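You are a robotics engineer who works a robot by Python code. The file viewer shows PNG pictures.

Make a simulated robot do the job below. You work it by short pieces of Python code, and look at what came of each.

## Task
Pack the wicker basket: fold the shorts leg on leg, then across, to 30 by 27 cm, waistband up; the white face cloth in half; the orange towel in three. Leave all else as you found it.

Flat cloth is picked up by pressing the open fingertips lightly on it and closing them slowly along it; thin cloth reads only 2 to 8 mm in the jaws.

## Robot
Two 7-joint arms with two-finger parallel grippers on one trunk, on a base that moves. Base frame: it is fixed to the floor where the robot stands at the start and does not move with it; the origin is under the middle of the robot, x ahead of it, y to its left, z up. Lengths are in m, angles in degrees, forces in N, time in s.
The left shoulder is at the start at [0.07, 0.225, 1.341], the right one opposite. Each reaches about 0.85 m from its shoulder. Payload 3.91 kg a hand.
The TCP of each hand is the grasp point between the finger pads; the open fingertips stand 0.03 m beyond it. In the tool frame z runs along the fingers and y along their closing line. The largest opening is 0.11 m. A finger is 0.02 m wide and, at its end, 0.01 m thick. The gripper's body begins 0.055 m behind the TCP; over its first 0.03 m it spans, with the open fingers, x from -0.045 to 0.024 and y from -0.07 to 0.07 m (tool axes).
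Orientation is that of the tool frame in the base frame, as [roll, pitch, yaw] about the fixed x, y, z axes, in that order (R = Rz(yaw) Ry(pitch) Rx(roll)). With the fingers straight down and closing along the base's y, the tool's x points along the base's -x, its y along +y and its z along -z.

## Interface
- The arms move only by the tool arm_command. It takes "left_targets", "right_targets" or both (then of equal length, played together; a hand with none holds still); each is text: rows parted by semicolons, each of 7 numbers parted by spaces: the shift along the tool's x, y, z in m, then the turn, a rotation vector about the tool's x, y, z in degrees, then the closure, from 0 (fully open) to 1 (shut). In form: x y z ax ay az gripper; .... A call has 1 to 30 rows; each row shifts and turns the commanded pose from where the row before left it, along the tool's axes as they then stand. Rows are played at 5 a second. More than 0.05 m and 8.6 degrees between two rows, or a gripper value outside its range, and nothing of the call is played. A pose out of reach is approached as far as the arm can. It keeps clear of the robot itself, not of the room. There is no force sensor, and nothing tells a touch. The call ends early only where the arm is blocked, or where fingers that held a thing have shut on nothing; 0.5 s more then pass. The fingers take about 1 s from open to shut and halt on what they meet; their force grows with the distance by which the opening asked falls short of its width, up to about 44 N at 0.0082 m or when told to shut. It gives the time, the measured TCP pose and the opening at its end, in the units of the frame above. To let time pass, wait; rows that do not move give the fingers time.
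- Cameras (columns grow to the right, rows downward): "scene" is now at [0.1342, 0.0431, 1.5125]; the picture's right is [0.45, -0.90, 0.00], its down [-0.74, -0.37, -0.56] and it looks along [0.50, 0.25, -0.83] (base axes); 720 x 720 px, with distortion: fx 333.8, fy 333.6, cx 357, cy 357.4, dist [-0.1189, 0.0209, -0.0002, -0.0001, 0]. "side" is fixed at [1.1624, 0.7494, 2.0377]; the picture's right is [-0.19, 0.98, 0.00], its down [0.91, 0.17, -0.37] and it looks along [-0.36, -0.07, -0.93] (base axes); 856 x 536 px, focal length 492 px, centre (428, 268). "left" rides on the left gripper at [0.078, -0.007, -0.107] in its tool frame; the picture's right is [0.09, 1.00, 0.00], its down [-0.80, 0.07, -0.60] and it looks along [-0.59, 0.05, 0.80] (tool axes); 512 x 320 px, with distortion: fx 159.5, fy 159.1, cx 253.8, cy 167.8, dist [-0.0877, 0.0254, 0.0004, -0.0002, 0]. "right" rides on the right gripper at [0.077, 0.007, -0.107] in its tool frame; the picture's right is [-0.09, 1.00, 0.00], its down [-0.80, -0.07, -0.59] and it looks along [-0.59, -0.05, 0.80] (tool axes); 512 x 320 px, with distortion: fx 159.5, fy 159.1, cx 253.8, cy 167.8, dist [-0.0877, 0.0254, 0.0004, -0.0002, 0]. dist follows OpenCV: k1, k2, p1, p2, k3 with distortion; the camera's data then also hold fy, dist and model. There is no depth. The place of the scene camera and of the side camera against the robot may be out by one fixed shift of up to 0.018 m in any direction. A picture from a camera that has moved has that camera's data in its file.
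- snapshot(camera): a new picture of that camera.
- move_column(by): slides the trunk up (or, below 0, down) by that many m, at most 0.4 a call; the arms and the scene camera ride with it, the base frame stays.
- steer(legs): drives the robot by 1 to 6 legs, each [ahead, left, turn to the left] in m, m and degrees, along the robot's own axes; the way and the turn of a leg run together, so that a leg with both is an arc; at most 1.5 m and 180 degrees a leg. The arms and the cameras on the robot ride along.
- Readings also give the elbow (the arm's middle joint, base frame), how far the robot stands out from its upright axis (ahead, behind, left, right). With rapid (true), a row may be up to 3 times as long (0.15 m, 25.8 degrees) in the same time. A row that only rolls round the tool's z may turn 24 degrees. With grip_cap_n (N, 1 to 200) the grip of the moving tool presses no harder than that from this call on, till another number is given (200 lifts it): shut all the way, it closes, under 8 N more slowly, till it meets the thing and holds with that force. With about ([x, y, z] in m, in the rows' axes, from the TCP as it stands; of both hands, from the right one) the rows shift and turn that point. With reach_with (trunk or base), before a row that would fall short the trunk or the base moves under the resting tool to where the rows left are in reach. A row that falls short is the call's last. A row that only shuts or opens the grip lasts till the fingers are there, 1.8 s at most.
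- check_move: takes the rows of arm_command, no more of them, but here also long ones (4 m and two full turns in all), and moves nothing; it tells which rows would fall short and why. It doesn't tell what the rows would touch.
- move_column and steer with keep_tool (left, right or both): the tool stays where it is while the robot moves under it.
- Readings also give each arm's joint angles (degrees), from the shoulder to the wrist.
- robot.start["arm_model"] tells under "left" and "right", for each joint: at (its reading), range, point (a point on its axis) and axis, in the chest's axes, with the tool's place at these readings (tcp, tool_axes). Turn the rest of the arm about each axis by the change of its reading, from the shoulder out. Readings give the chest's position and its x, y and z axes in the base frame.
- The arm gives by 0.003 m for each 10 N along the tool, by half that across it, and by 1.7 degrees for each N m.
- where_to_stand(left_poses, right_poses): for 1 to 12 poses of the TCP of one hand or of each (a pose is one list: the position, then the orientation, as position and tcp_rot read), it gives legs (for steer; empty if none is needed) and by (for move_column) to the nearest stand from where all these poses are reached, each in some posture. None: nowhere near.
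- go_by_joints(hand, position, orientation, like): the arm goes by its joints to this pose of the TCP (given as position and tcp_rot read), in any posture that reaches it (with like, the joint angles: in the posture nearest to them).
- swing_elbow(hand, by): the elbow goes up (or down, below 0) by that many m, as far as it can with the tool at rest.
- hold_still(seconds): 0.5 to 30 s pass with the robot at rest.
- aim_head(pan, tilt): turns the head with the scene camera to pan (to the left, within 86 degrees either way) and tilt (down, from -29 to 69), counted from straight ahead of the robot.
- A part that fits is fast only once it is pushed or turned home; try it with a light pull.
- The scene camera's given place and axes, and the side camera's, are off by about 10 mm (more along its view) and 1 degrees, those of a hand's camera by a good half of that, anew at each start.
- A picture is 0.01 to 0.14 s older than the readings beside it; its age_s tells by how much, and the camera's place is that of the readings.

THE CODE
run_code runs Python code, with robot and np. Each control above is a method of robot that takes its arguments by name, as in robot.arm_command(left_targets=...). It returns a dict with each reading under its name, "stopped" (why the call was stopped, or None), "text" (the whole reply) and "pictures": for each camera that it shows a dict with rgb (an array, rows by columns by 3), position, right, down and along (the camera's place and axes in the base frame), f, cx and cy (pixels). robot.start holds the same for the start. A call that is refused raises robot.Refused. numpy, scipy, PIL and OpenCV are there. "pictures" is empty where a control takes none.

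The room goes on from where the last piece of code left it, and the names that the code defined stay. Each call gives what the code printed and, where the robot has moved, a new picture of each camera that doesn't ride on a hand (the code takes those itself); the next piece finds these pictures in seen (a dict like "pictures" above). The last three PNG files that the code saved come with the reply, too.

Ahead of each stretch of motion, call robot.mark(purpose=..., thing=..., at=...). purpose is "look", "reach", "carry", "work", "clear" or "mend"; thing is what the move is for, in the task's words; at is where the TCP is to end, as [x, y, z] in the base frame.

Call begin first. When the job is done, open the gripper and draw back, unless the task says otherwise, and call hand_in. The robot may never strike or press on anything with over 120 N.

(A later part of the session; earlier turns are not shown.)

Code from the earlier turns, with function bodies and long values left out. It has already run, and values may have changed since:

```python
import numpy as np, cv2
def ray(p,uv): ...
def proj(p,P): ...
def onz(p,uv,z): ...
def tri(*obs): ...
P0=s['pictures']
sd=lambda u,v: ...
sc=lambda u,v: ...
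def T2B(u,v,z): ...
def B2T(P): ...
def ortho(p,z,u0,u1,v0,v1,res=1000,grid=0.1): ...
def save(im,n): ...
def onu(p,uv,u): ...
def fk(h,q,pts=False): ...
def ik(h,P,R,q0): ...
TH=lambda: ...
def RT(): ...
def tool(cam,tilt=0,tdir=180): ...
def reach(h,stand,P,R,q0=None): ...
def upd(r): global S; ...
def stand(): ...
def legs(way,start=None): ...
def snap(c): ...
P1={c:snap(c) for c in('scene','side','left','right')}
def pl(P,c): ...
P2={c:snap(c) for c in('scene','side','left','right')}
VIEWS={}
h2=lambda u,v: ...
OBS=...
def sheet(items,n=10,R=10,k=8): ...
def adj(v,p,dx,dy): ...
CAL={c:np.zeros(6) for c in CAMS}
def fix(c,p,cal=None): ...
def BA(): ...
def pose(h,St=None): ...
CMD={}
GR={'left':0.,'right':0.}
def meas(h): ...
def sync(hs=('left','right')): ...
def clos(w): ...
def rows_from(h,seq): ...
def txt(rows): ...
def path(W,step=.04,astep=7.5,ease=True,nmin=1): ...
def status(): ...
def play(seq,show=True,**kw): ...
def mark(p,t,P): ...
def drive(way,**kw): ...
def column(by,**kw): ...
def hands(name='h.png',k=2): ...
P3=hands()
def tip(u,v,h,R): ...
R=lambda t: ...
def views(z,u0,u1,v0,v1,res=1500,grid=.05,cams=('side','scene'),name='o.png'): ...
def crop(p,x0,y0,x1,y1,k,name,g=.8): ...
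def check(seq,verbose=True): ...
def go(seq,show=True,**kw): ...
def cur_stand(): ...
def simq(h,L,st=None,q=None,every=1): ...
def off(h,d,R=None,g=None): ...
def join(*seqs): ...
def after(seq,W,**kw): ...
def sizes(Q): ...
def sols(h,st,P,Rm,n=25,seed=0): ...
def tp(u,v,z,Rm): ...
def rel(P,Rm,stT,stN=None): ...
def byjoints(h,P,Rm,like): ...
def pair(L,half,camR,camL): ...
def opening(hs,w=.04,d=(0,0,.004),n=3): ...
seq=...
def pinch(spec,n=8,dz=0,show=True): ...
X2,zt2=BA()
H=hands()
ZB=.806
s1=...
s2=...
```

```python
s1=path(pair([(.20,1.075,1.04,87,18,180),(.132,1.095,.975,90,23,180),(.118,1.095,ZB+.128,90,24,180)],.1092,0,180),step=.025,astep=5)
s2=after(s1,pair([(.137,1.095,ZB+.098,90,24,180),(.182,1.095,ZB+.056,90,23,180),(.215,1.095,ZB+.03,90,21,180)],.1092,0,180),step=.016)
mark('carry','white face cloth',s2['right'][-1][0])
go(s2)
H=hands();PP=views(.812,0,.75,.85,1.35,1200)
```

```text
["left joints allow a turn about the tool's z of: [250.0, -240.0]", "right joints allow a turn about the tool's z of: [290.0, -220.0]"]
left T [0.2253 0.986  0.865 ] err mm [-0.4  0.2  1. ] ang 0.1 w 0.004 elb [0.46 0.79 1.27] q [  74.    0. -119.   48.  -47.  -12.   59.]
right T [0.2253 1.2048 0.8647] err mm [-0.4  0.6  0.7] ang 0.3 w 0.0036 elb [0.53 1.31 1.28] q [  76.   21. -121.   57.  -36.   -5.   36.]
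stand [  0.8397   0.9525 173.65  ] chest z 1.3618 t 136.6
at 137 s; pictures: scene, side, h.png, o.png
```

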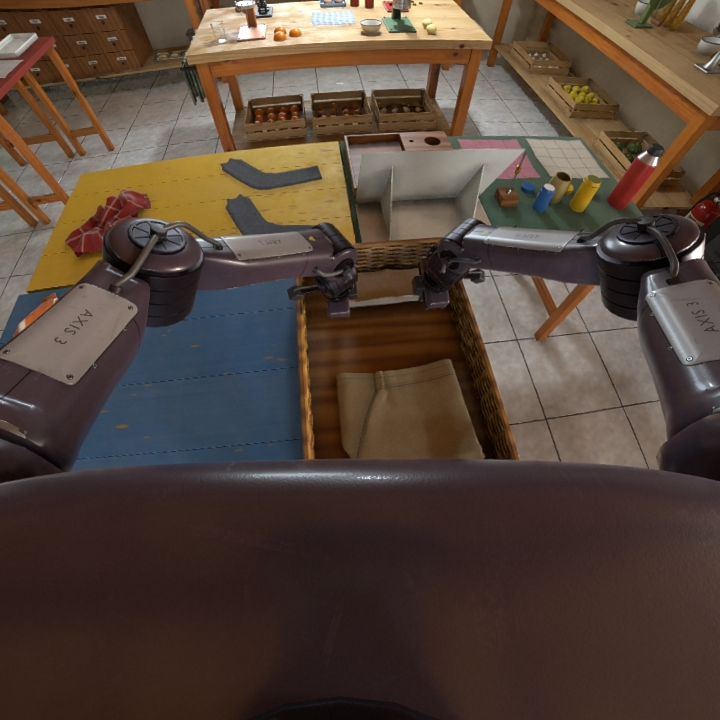

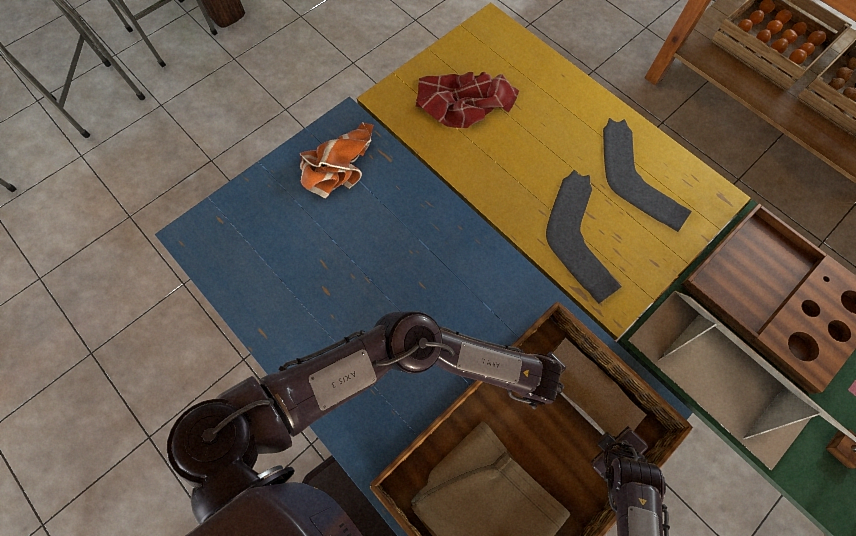

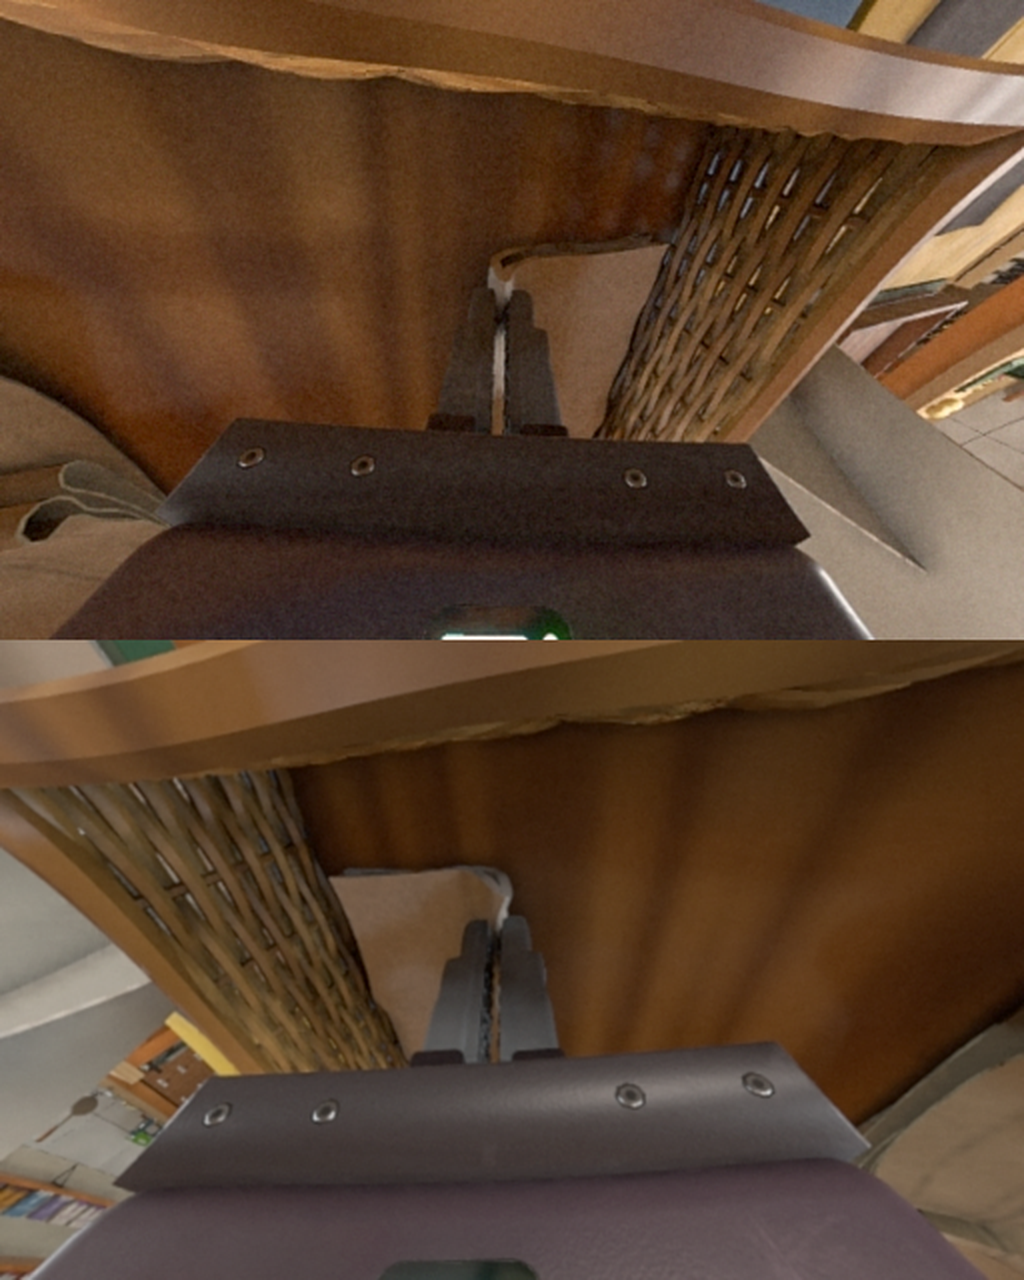

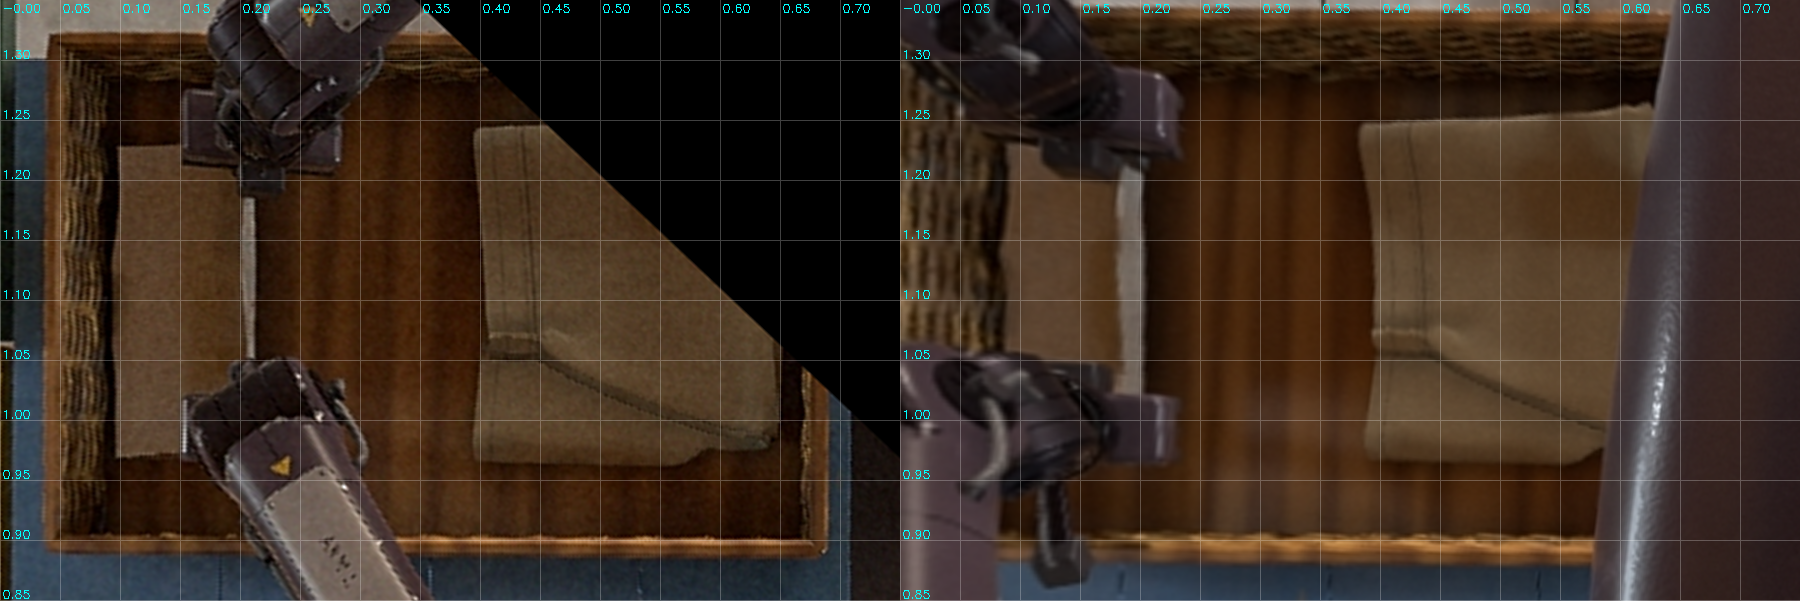

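```python
s1=opening(('left','right'),.04,(.006,0,.005))
seq=after(s1,{'right':[off('right',(.025,0,.04)),((.36,1.15,1.02),tool(85,5,180),clos(.05))],'left':[off('left',(.025,0,.04)),((.33,.87,1.02),tool(-95,5,180),clos(.05))]},step=.038)
mark('clear','white face cloth',seq['right'][-1][0])
go(seq)
H=hands();PP=views(.815,0,.75,.85,1.35,1200)
```

```text
["left joints allow a turn about the tool's z of: [250.0, -110.0]", "right joints allow a turn about the tool's z of: [110.0, -250.0]"]
left T [0.3301 0.8703 1.0204] err mm [0.1 0.3 0.4] ang 0.2 w 0.05 elb [0.47 0.62 1.37] q [  94.   33. -110.   97.  -70.   -4.   65.]
right T [0.3596 1.1506 1.0215] err mm [-0.4  0.6  1.5] ang 0.3 w 0.0496 elb [0.55 1.36 1.38] q [  96.   34. -113.   98.  -67.   -2.   62.]
stand [  0.8397   0.9525 173.65  ] chest z 1.3619 t 139.8
at 140 s; pictures: scene, side, h.png, o.png
```

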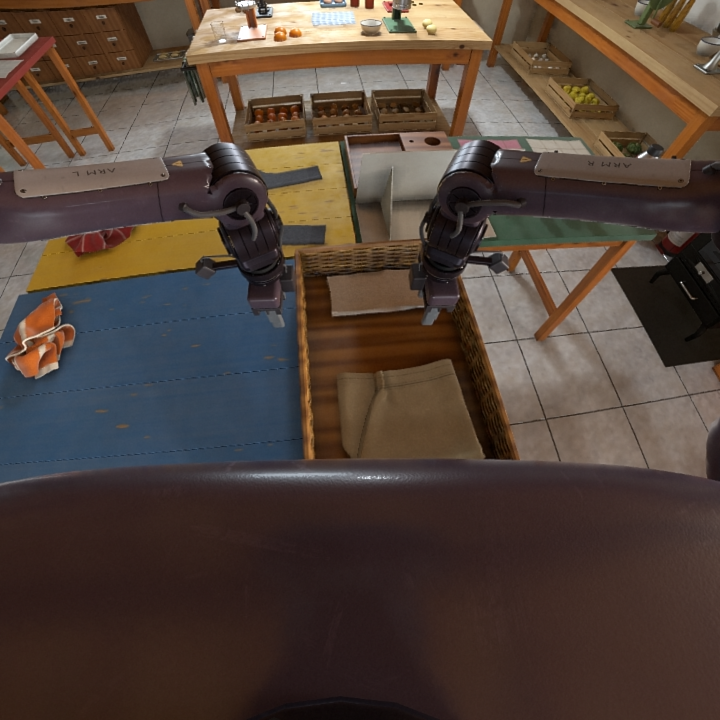

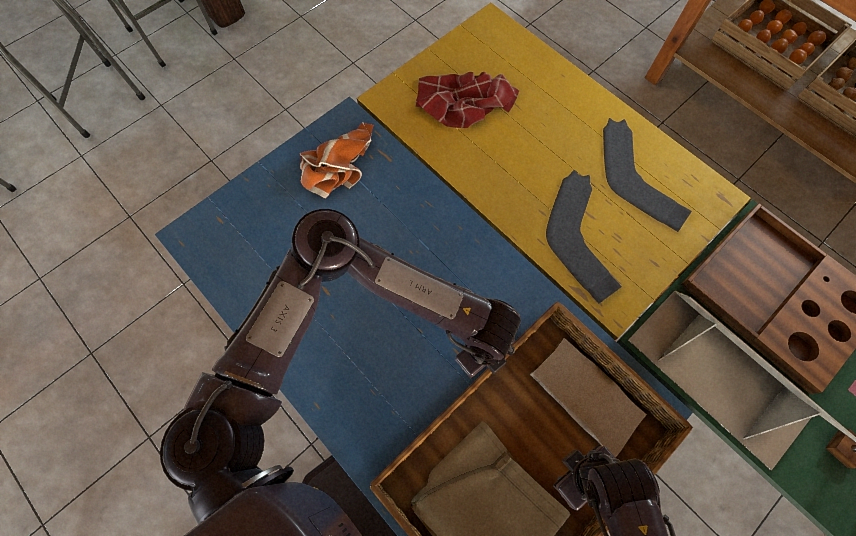

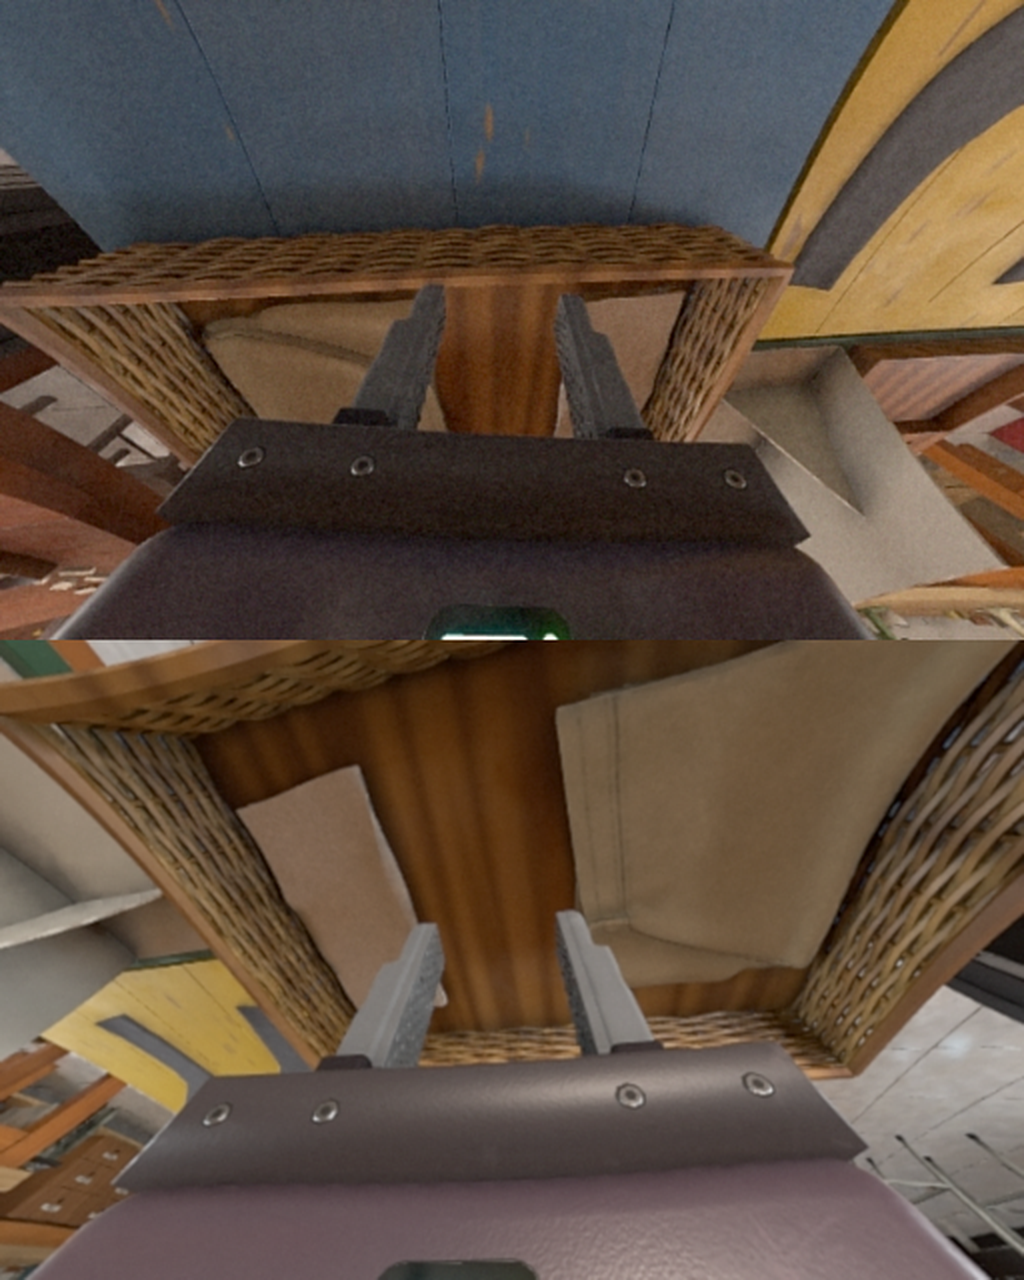

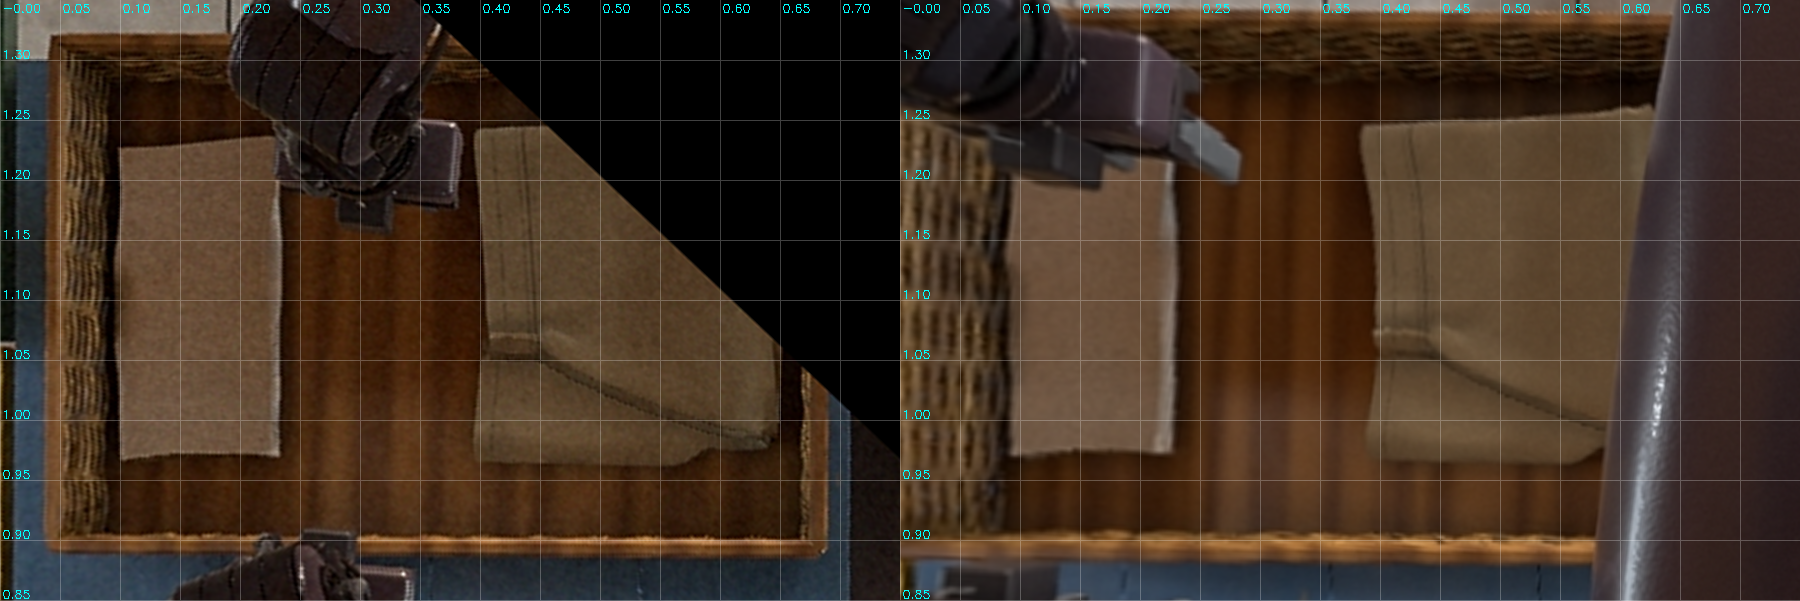

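```python
def around(c,p,Pt,rad,size=600,g=.75):
    q=fix(c,p);uv=proj(q,T2B(*Pt))[0];d=(T2B(*Pt)-q['position'])@q['along'];r=rad/d*p['f'];k=size/2/r
    M=np.array([[k,0,size/2-uv[0]*k],[0,k,size/2-uv[1]*k]]);t=cv2.warpAffine(p['rgb'],M,(size,size),flags=cv2.INTER_LANCZOS4)
    return np.clip(255*(t/255.)**g,0,255).astype(np.uint8),M
# average several side pictures to cut the grain
sides=[snap('side') for i in range(6)];SA=dict(sides[0]);SA['rgb']=np.mean([x['rgb'] for x in sides],0).astype(np.uint8)
TV=[('side',SA),('scene',P0['scene']),('scene',P2['scene']),('left',P0['left']),('right',P0['right']),('right',P2['right']),('right',P1['right']),('left',VIEWS['left7'][1]),('scene',P1['scene'])]
T=[around(c,p,(.17,.17,.84),.17) for c,p in TV]
save(np.vstack([np.hstack([t[0] for t in T[i:i+3]]) for i in (0,3,6)]),'a.png')
```

```text
at 140 s; pictures: a.png
```

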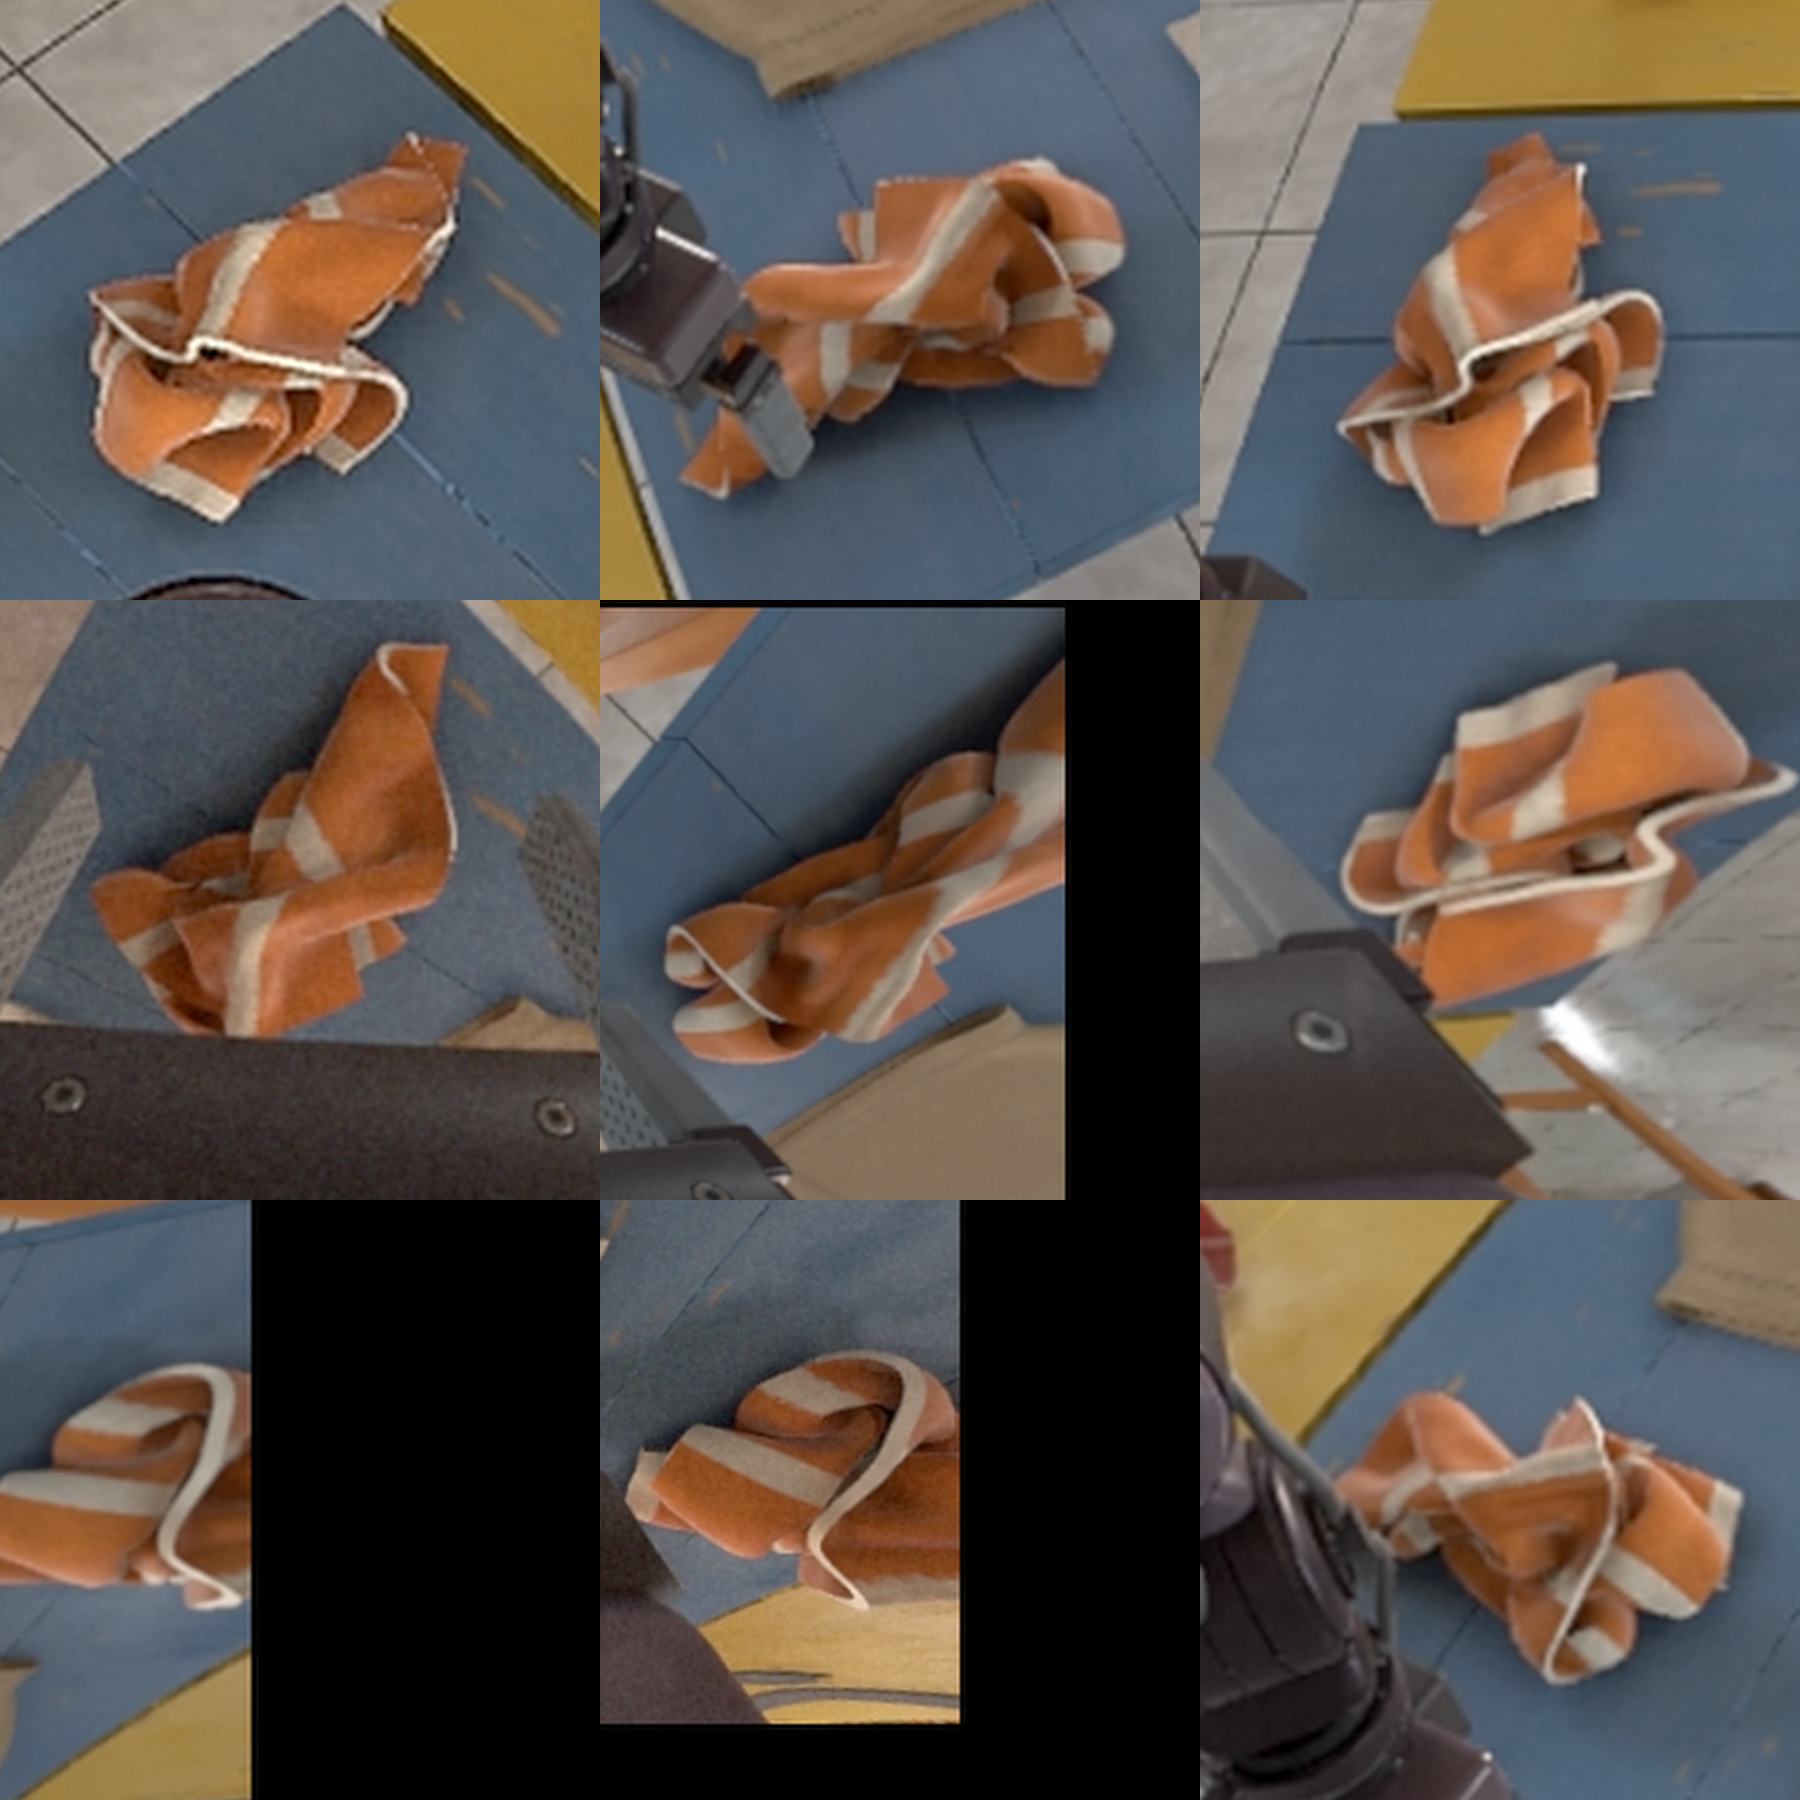

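```python
def tv(i,x,y):
    M=T[i][1];return (fix(*TV[i]),((x%600-M[0,2])/M[0,0],(y%600-M[1,2])/M[1,1]))
F={'C1':[tv(0,350,364),tv(1,878,183),tv(3,360,1000),tv(4,948,990)],
'C2':[tv(0,467,150),tv(1,680,480),tv(2,1537,133),tv(3,447,648)],
'F':[tv(0,412,135),tv(1,725,497),tv(2,1488,157),tv(3,380,650)],
'K':[tv(0,452,225),tv(2,1585,168),tv(3,455,850)],
'stripe1 at side edge':[tv(0,200,342),tv(1,985,180),tv(2,1468,358),tv(3,240,1035),tv(4,860,1040)],
'C3':[tv(0,345,472),tv(2,1652,395),tv(5,1368,812)],
'C4':[tv(0,222,520),tv(2,1596,497),tv(5,1458,713)],
'loop':[tv(0,92,296),tv(2,1338,428),tv(5,1797,775)]}
for k,v in F.items():
    X_,e=tri(*v);print(k,B2T(X_),np.round(e,3))
save(np.hstack([around('left',P0['left'],(.1,.17,.85),.11,900,.6)[0],around('side',SA,(.1,.17,.85),.11,900)[0]]),'a.png')
```

```text
C1 [0.188  0.2346 0.864 ] [0.004 0.001 0.003 0.002]
C2 [0.0199 0.1401 0.8113] [0.002 0.001 0.003 0.002]
F [0.0407 0.1146 0.8173] [0.002 0.002 0.003 0.002]
K [0.0822 0.2032 0.8535] [0.004 0.005 0.002]
stripe1 at side edge [0.2403 0.1875 0.8876] [0.003 0.002 0.004 0.003 0.002]
C3 [0.2181 0.2575 0.8095] [0.003 0.004 0.004]
C4 [0.2879 0.2409 0.817 ] [0.004 0.004 0.002]
loop [0.2567 0.0937 0.8458] [0.002 0.003 0.001]
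at 140 s; pictures: a.png
```

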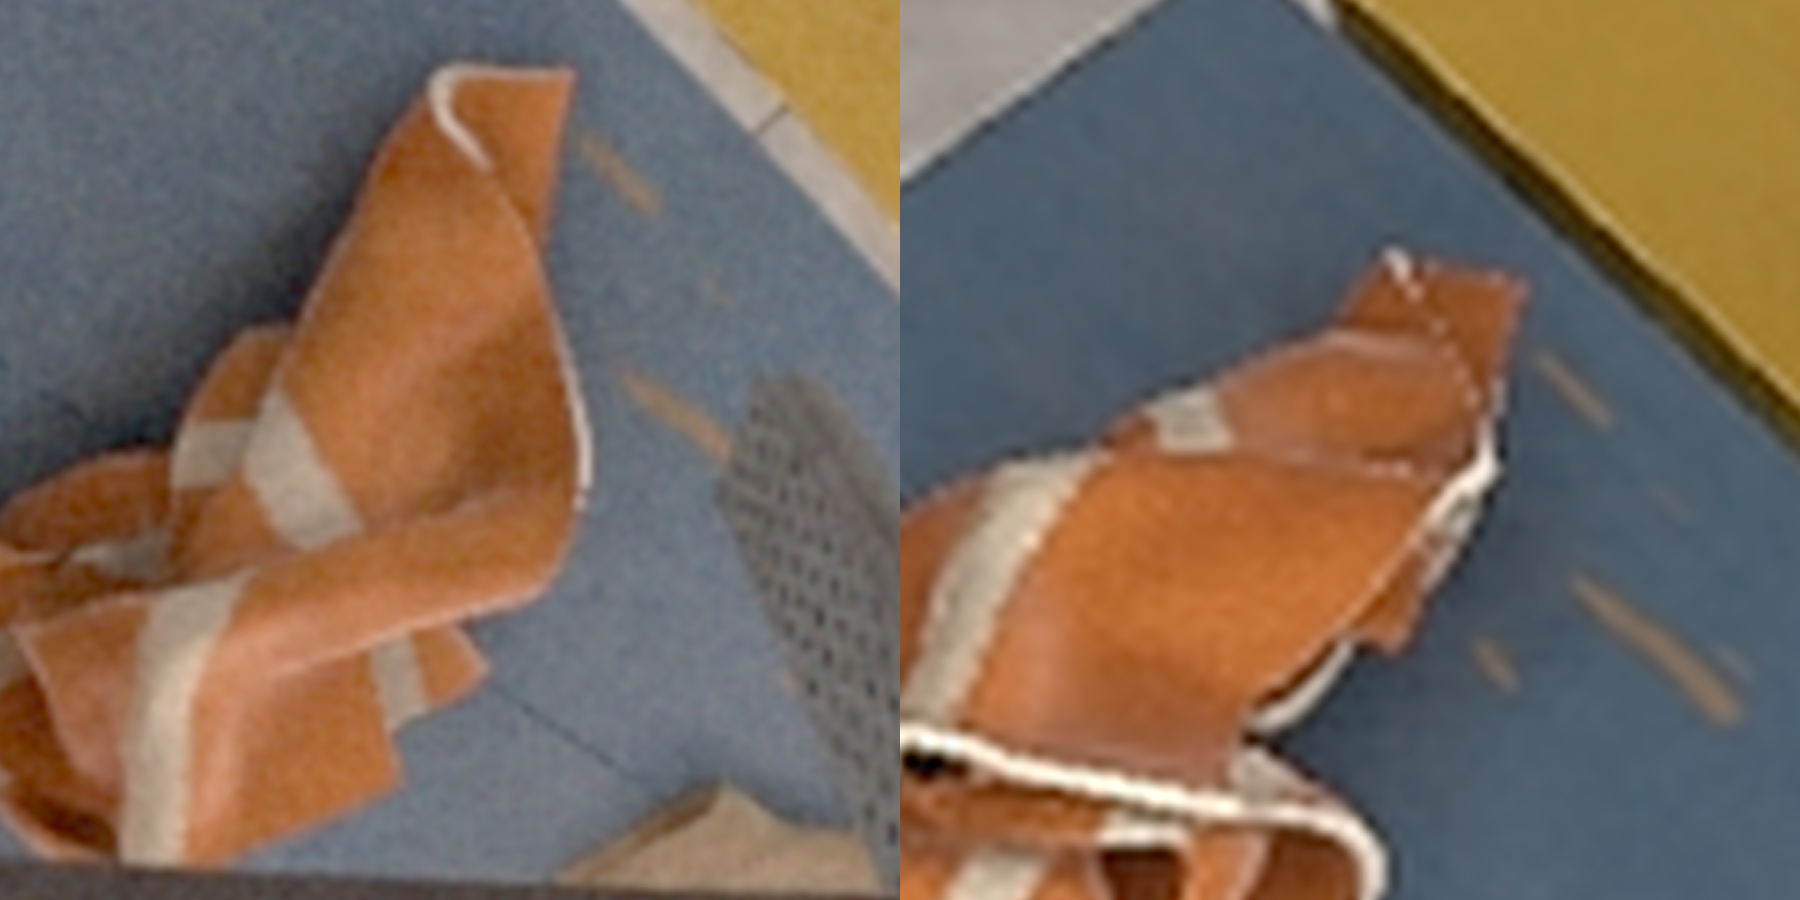

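```python
mark('reach','orange towel',(.2,.22,.88))
drive([(.80,.70,195),(.77,.52,222)]);status()
H=hands();PP={c:snap(c) for c in('scene','side')}
TV2=[('left',H['left']),('right',H['right']),('scene',PP['scene'])]
T2=[around(c,p,(.22,.2,.85),.12) for c,p in TV2];save(np.hstack([t[0] for t in T2]),'a.png')
```

```text
drive [   0.7746    0.5181 -137.25  ] []
left T [0.505  0.0735 1.0199] err mm [0. 0. 0.] ang 0.0 w 0.05 elb [0.78 0.02 1.37] q [  94.   33. -110.   97.  -70.   -4.   65.]
right T [0.3119 0.278  1.0214] err mm [0. 0. 0.] ang 0.0 w 0.0496 elb [0.28 0.56 1.38] q [  96.   33. -113.   97.  -68.   -1.   62.]
stand [   0.7746    0.5181 -137.25  ] chest z 1.3619 t 143.7
at 144 s; pictures: scene, side, h.png, a.png
```

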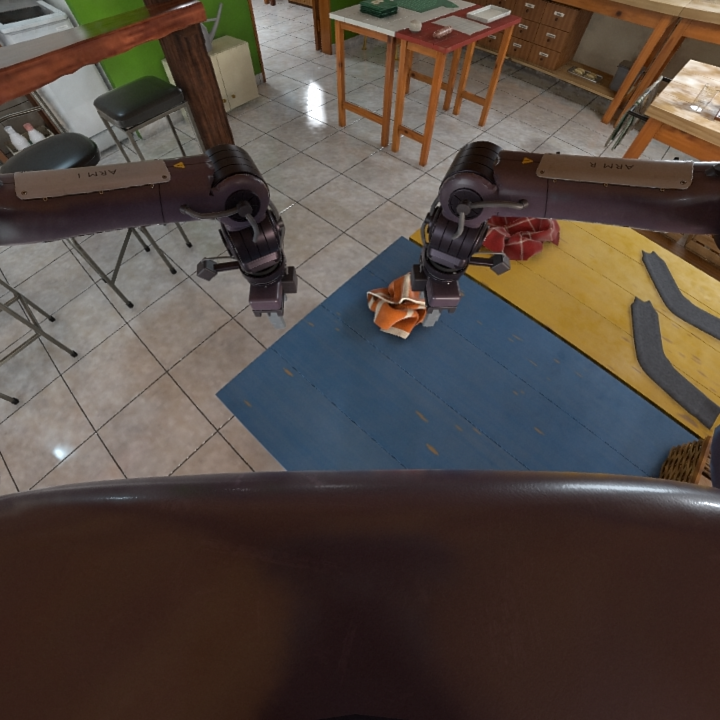

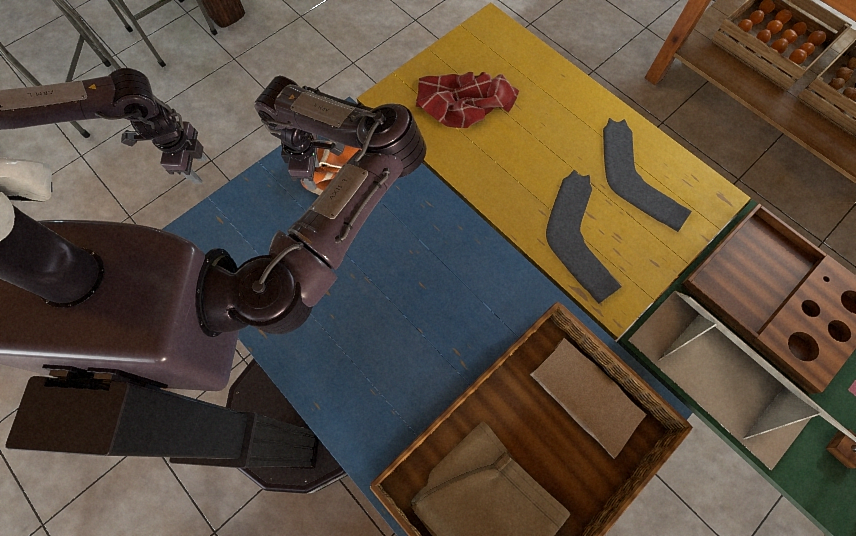

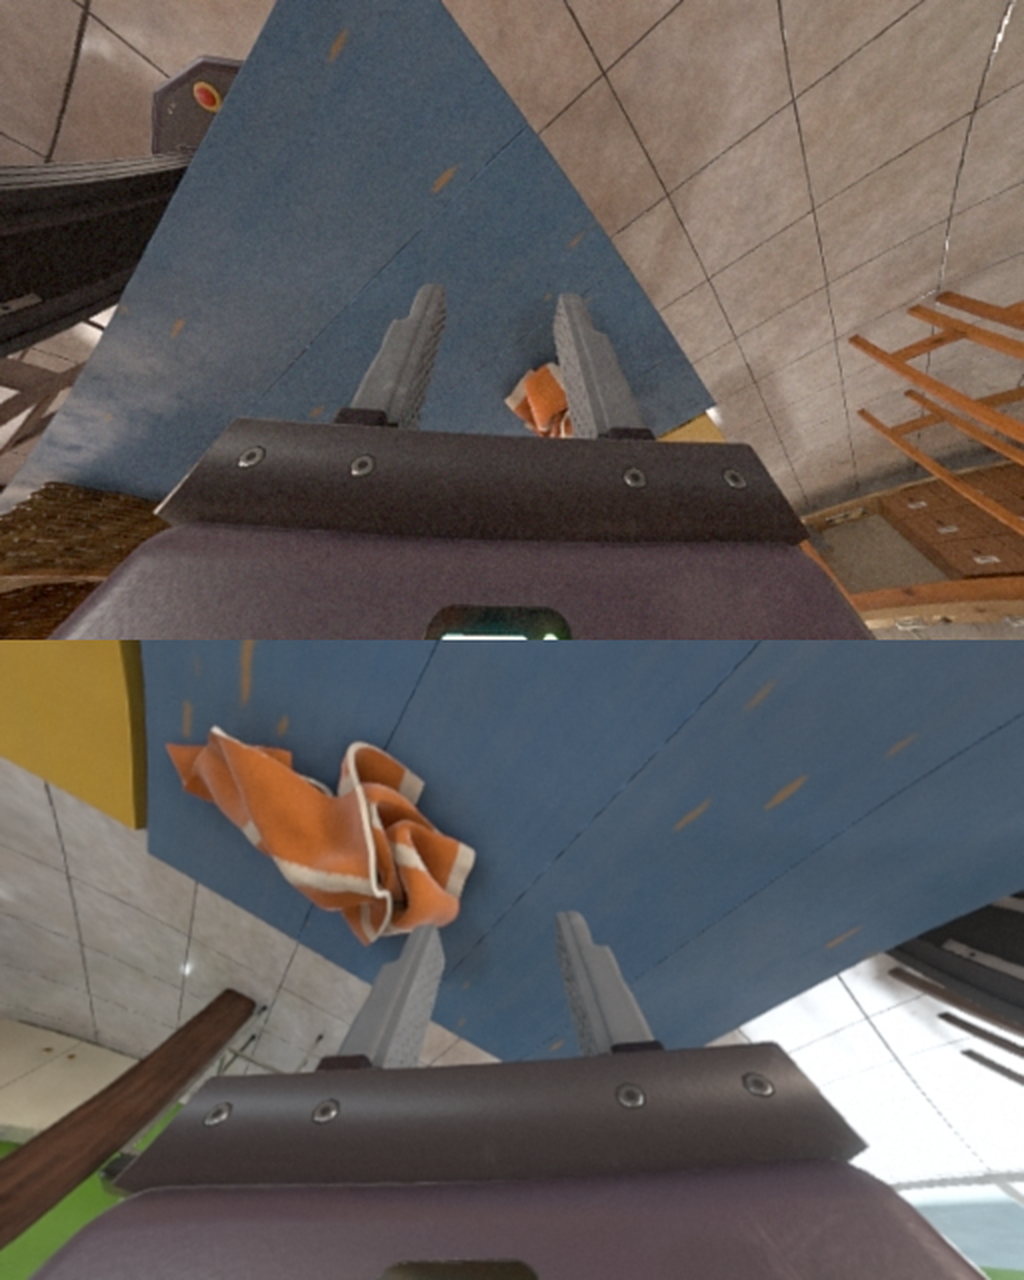

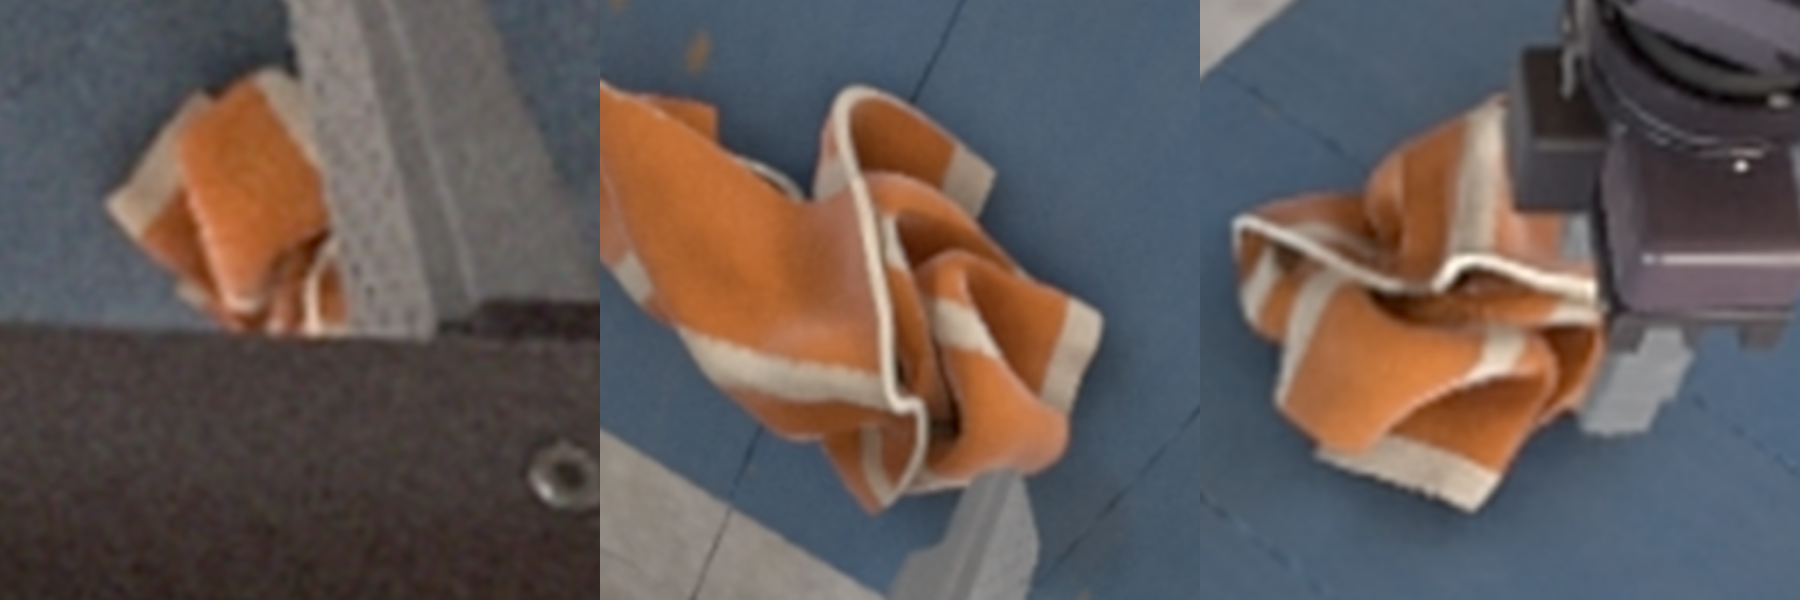

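```python
seq=path({'right':[((.215,.23,.965),tool(138),clos(.035)),((.203,.221,.94),tool(138),clos(.032))],'left':[((.41,.18,.95),tool(-5,15,190),clos(.045)),((.365,.225,.905),tool(10,25,190),clos(.045))]},step=.035)
go(seq)
H3=hands(k=2)
TV3=[('left',H3['left']),('right',H3['right'])]
T3=[around(c,p,(.23,.215,.85),.075,900) for c,p in TV3];save(np.hstack([t[0] for t in T3]),'a.png')
```

```text
["left joints allow a turn about the tool's z of: [320.0, -180.0]", "right joints allow a turn about the tool's z of: [160.0, -220.0]"]
left T [0.364  0.2266 0.9047] err mm [-1.   1.6 -0.3] ang 0.1 w 0.044 elb [0.7  0.09 1.25] q [  69.   11. -104.   80.  -45.  -31.  116.]
right T [0.2013 0.221  0.9402] err mm [-1.7  0.   0.2] ang 0.2 w 0.032 elb [0.32 0.46 1.32] q [  84.   12. -120.   45.  -63.   18.   34.]
stand [   0.7746    0.5182 -137.35  ] chest z 1.3619 t 146.7
at 147 s; pictures: scene, side, h.png, a.png
```

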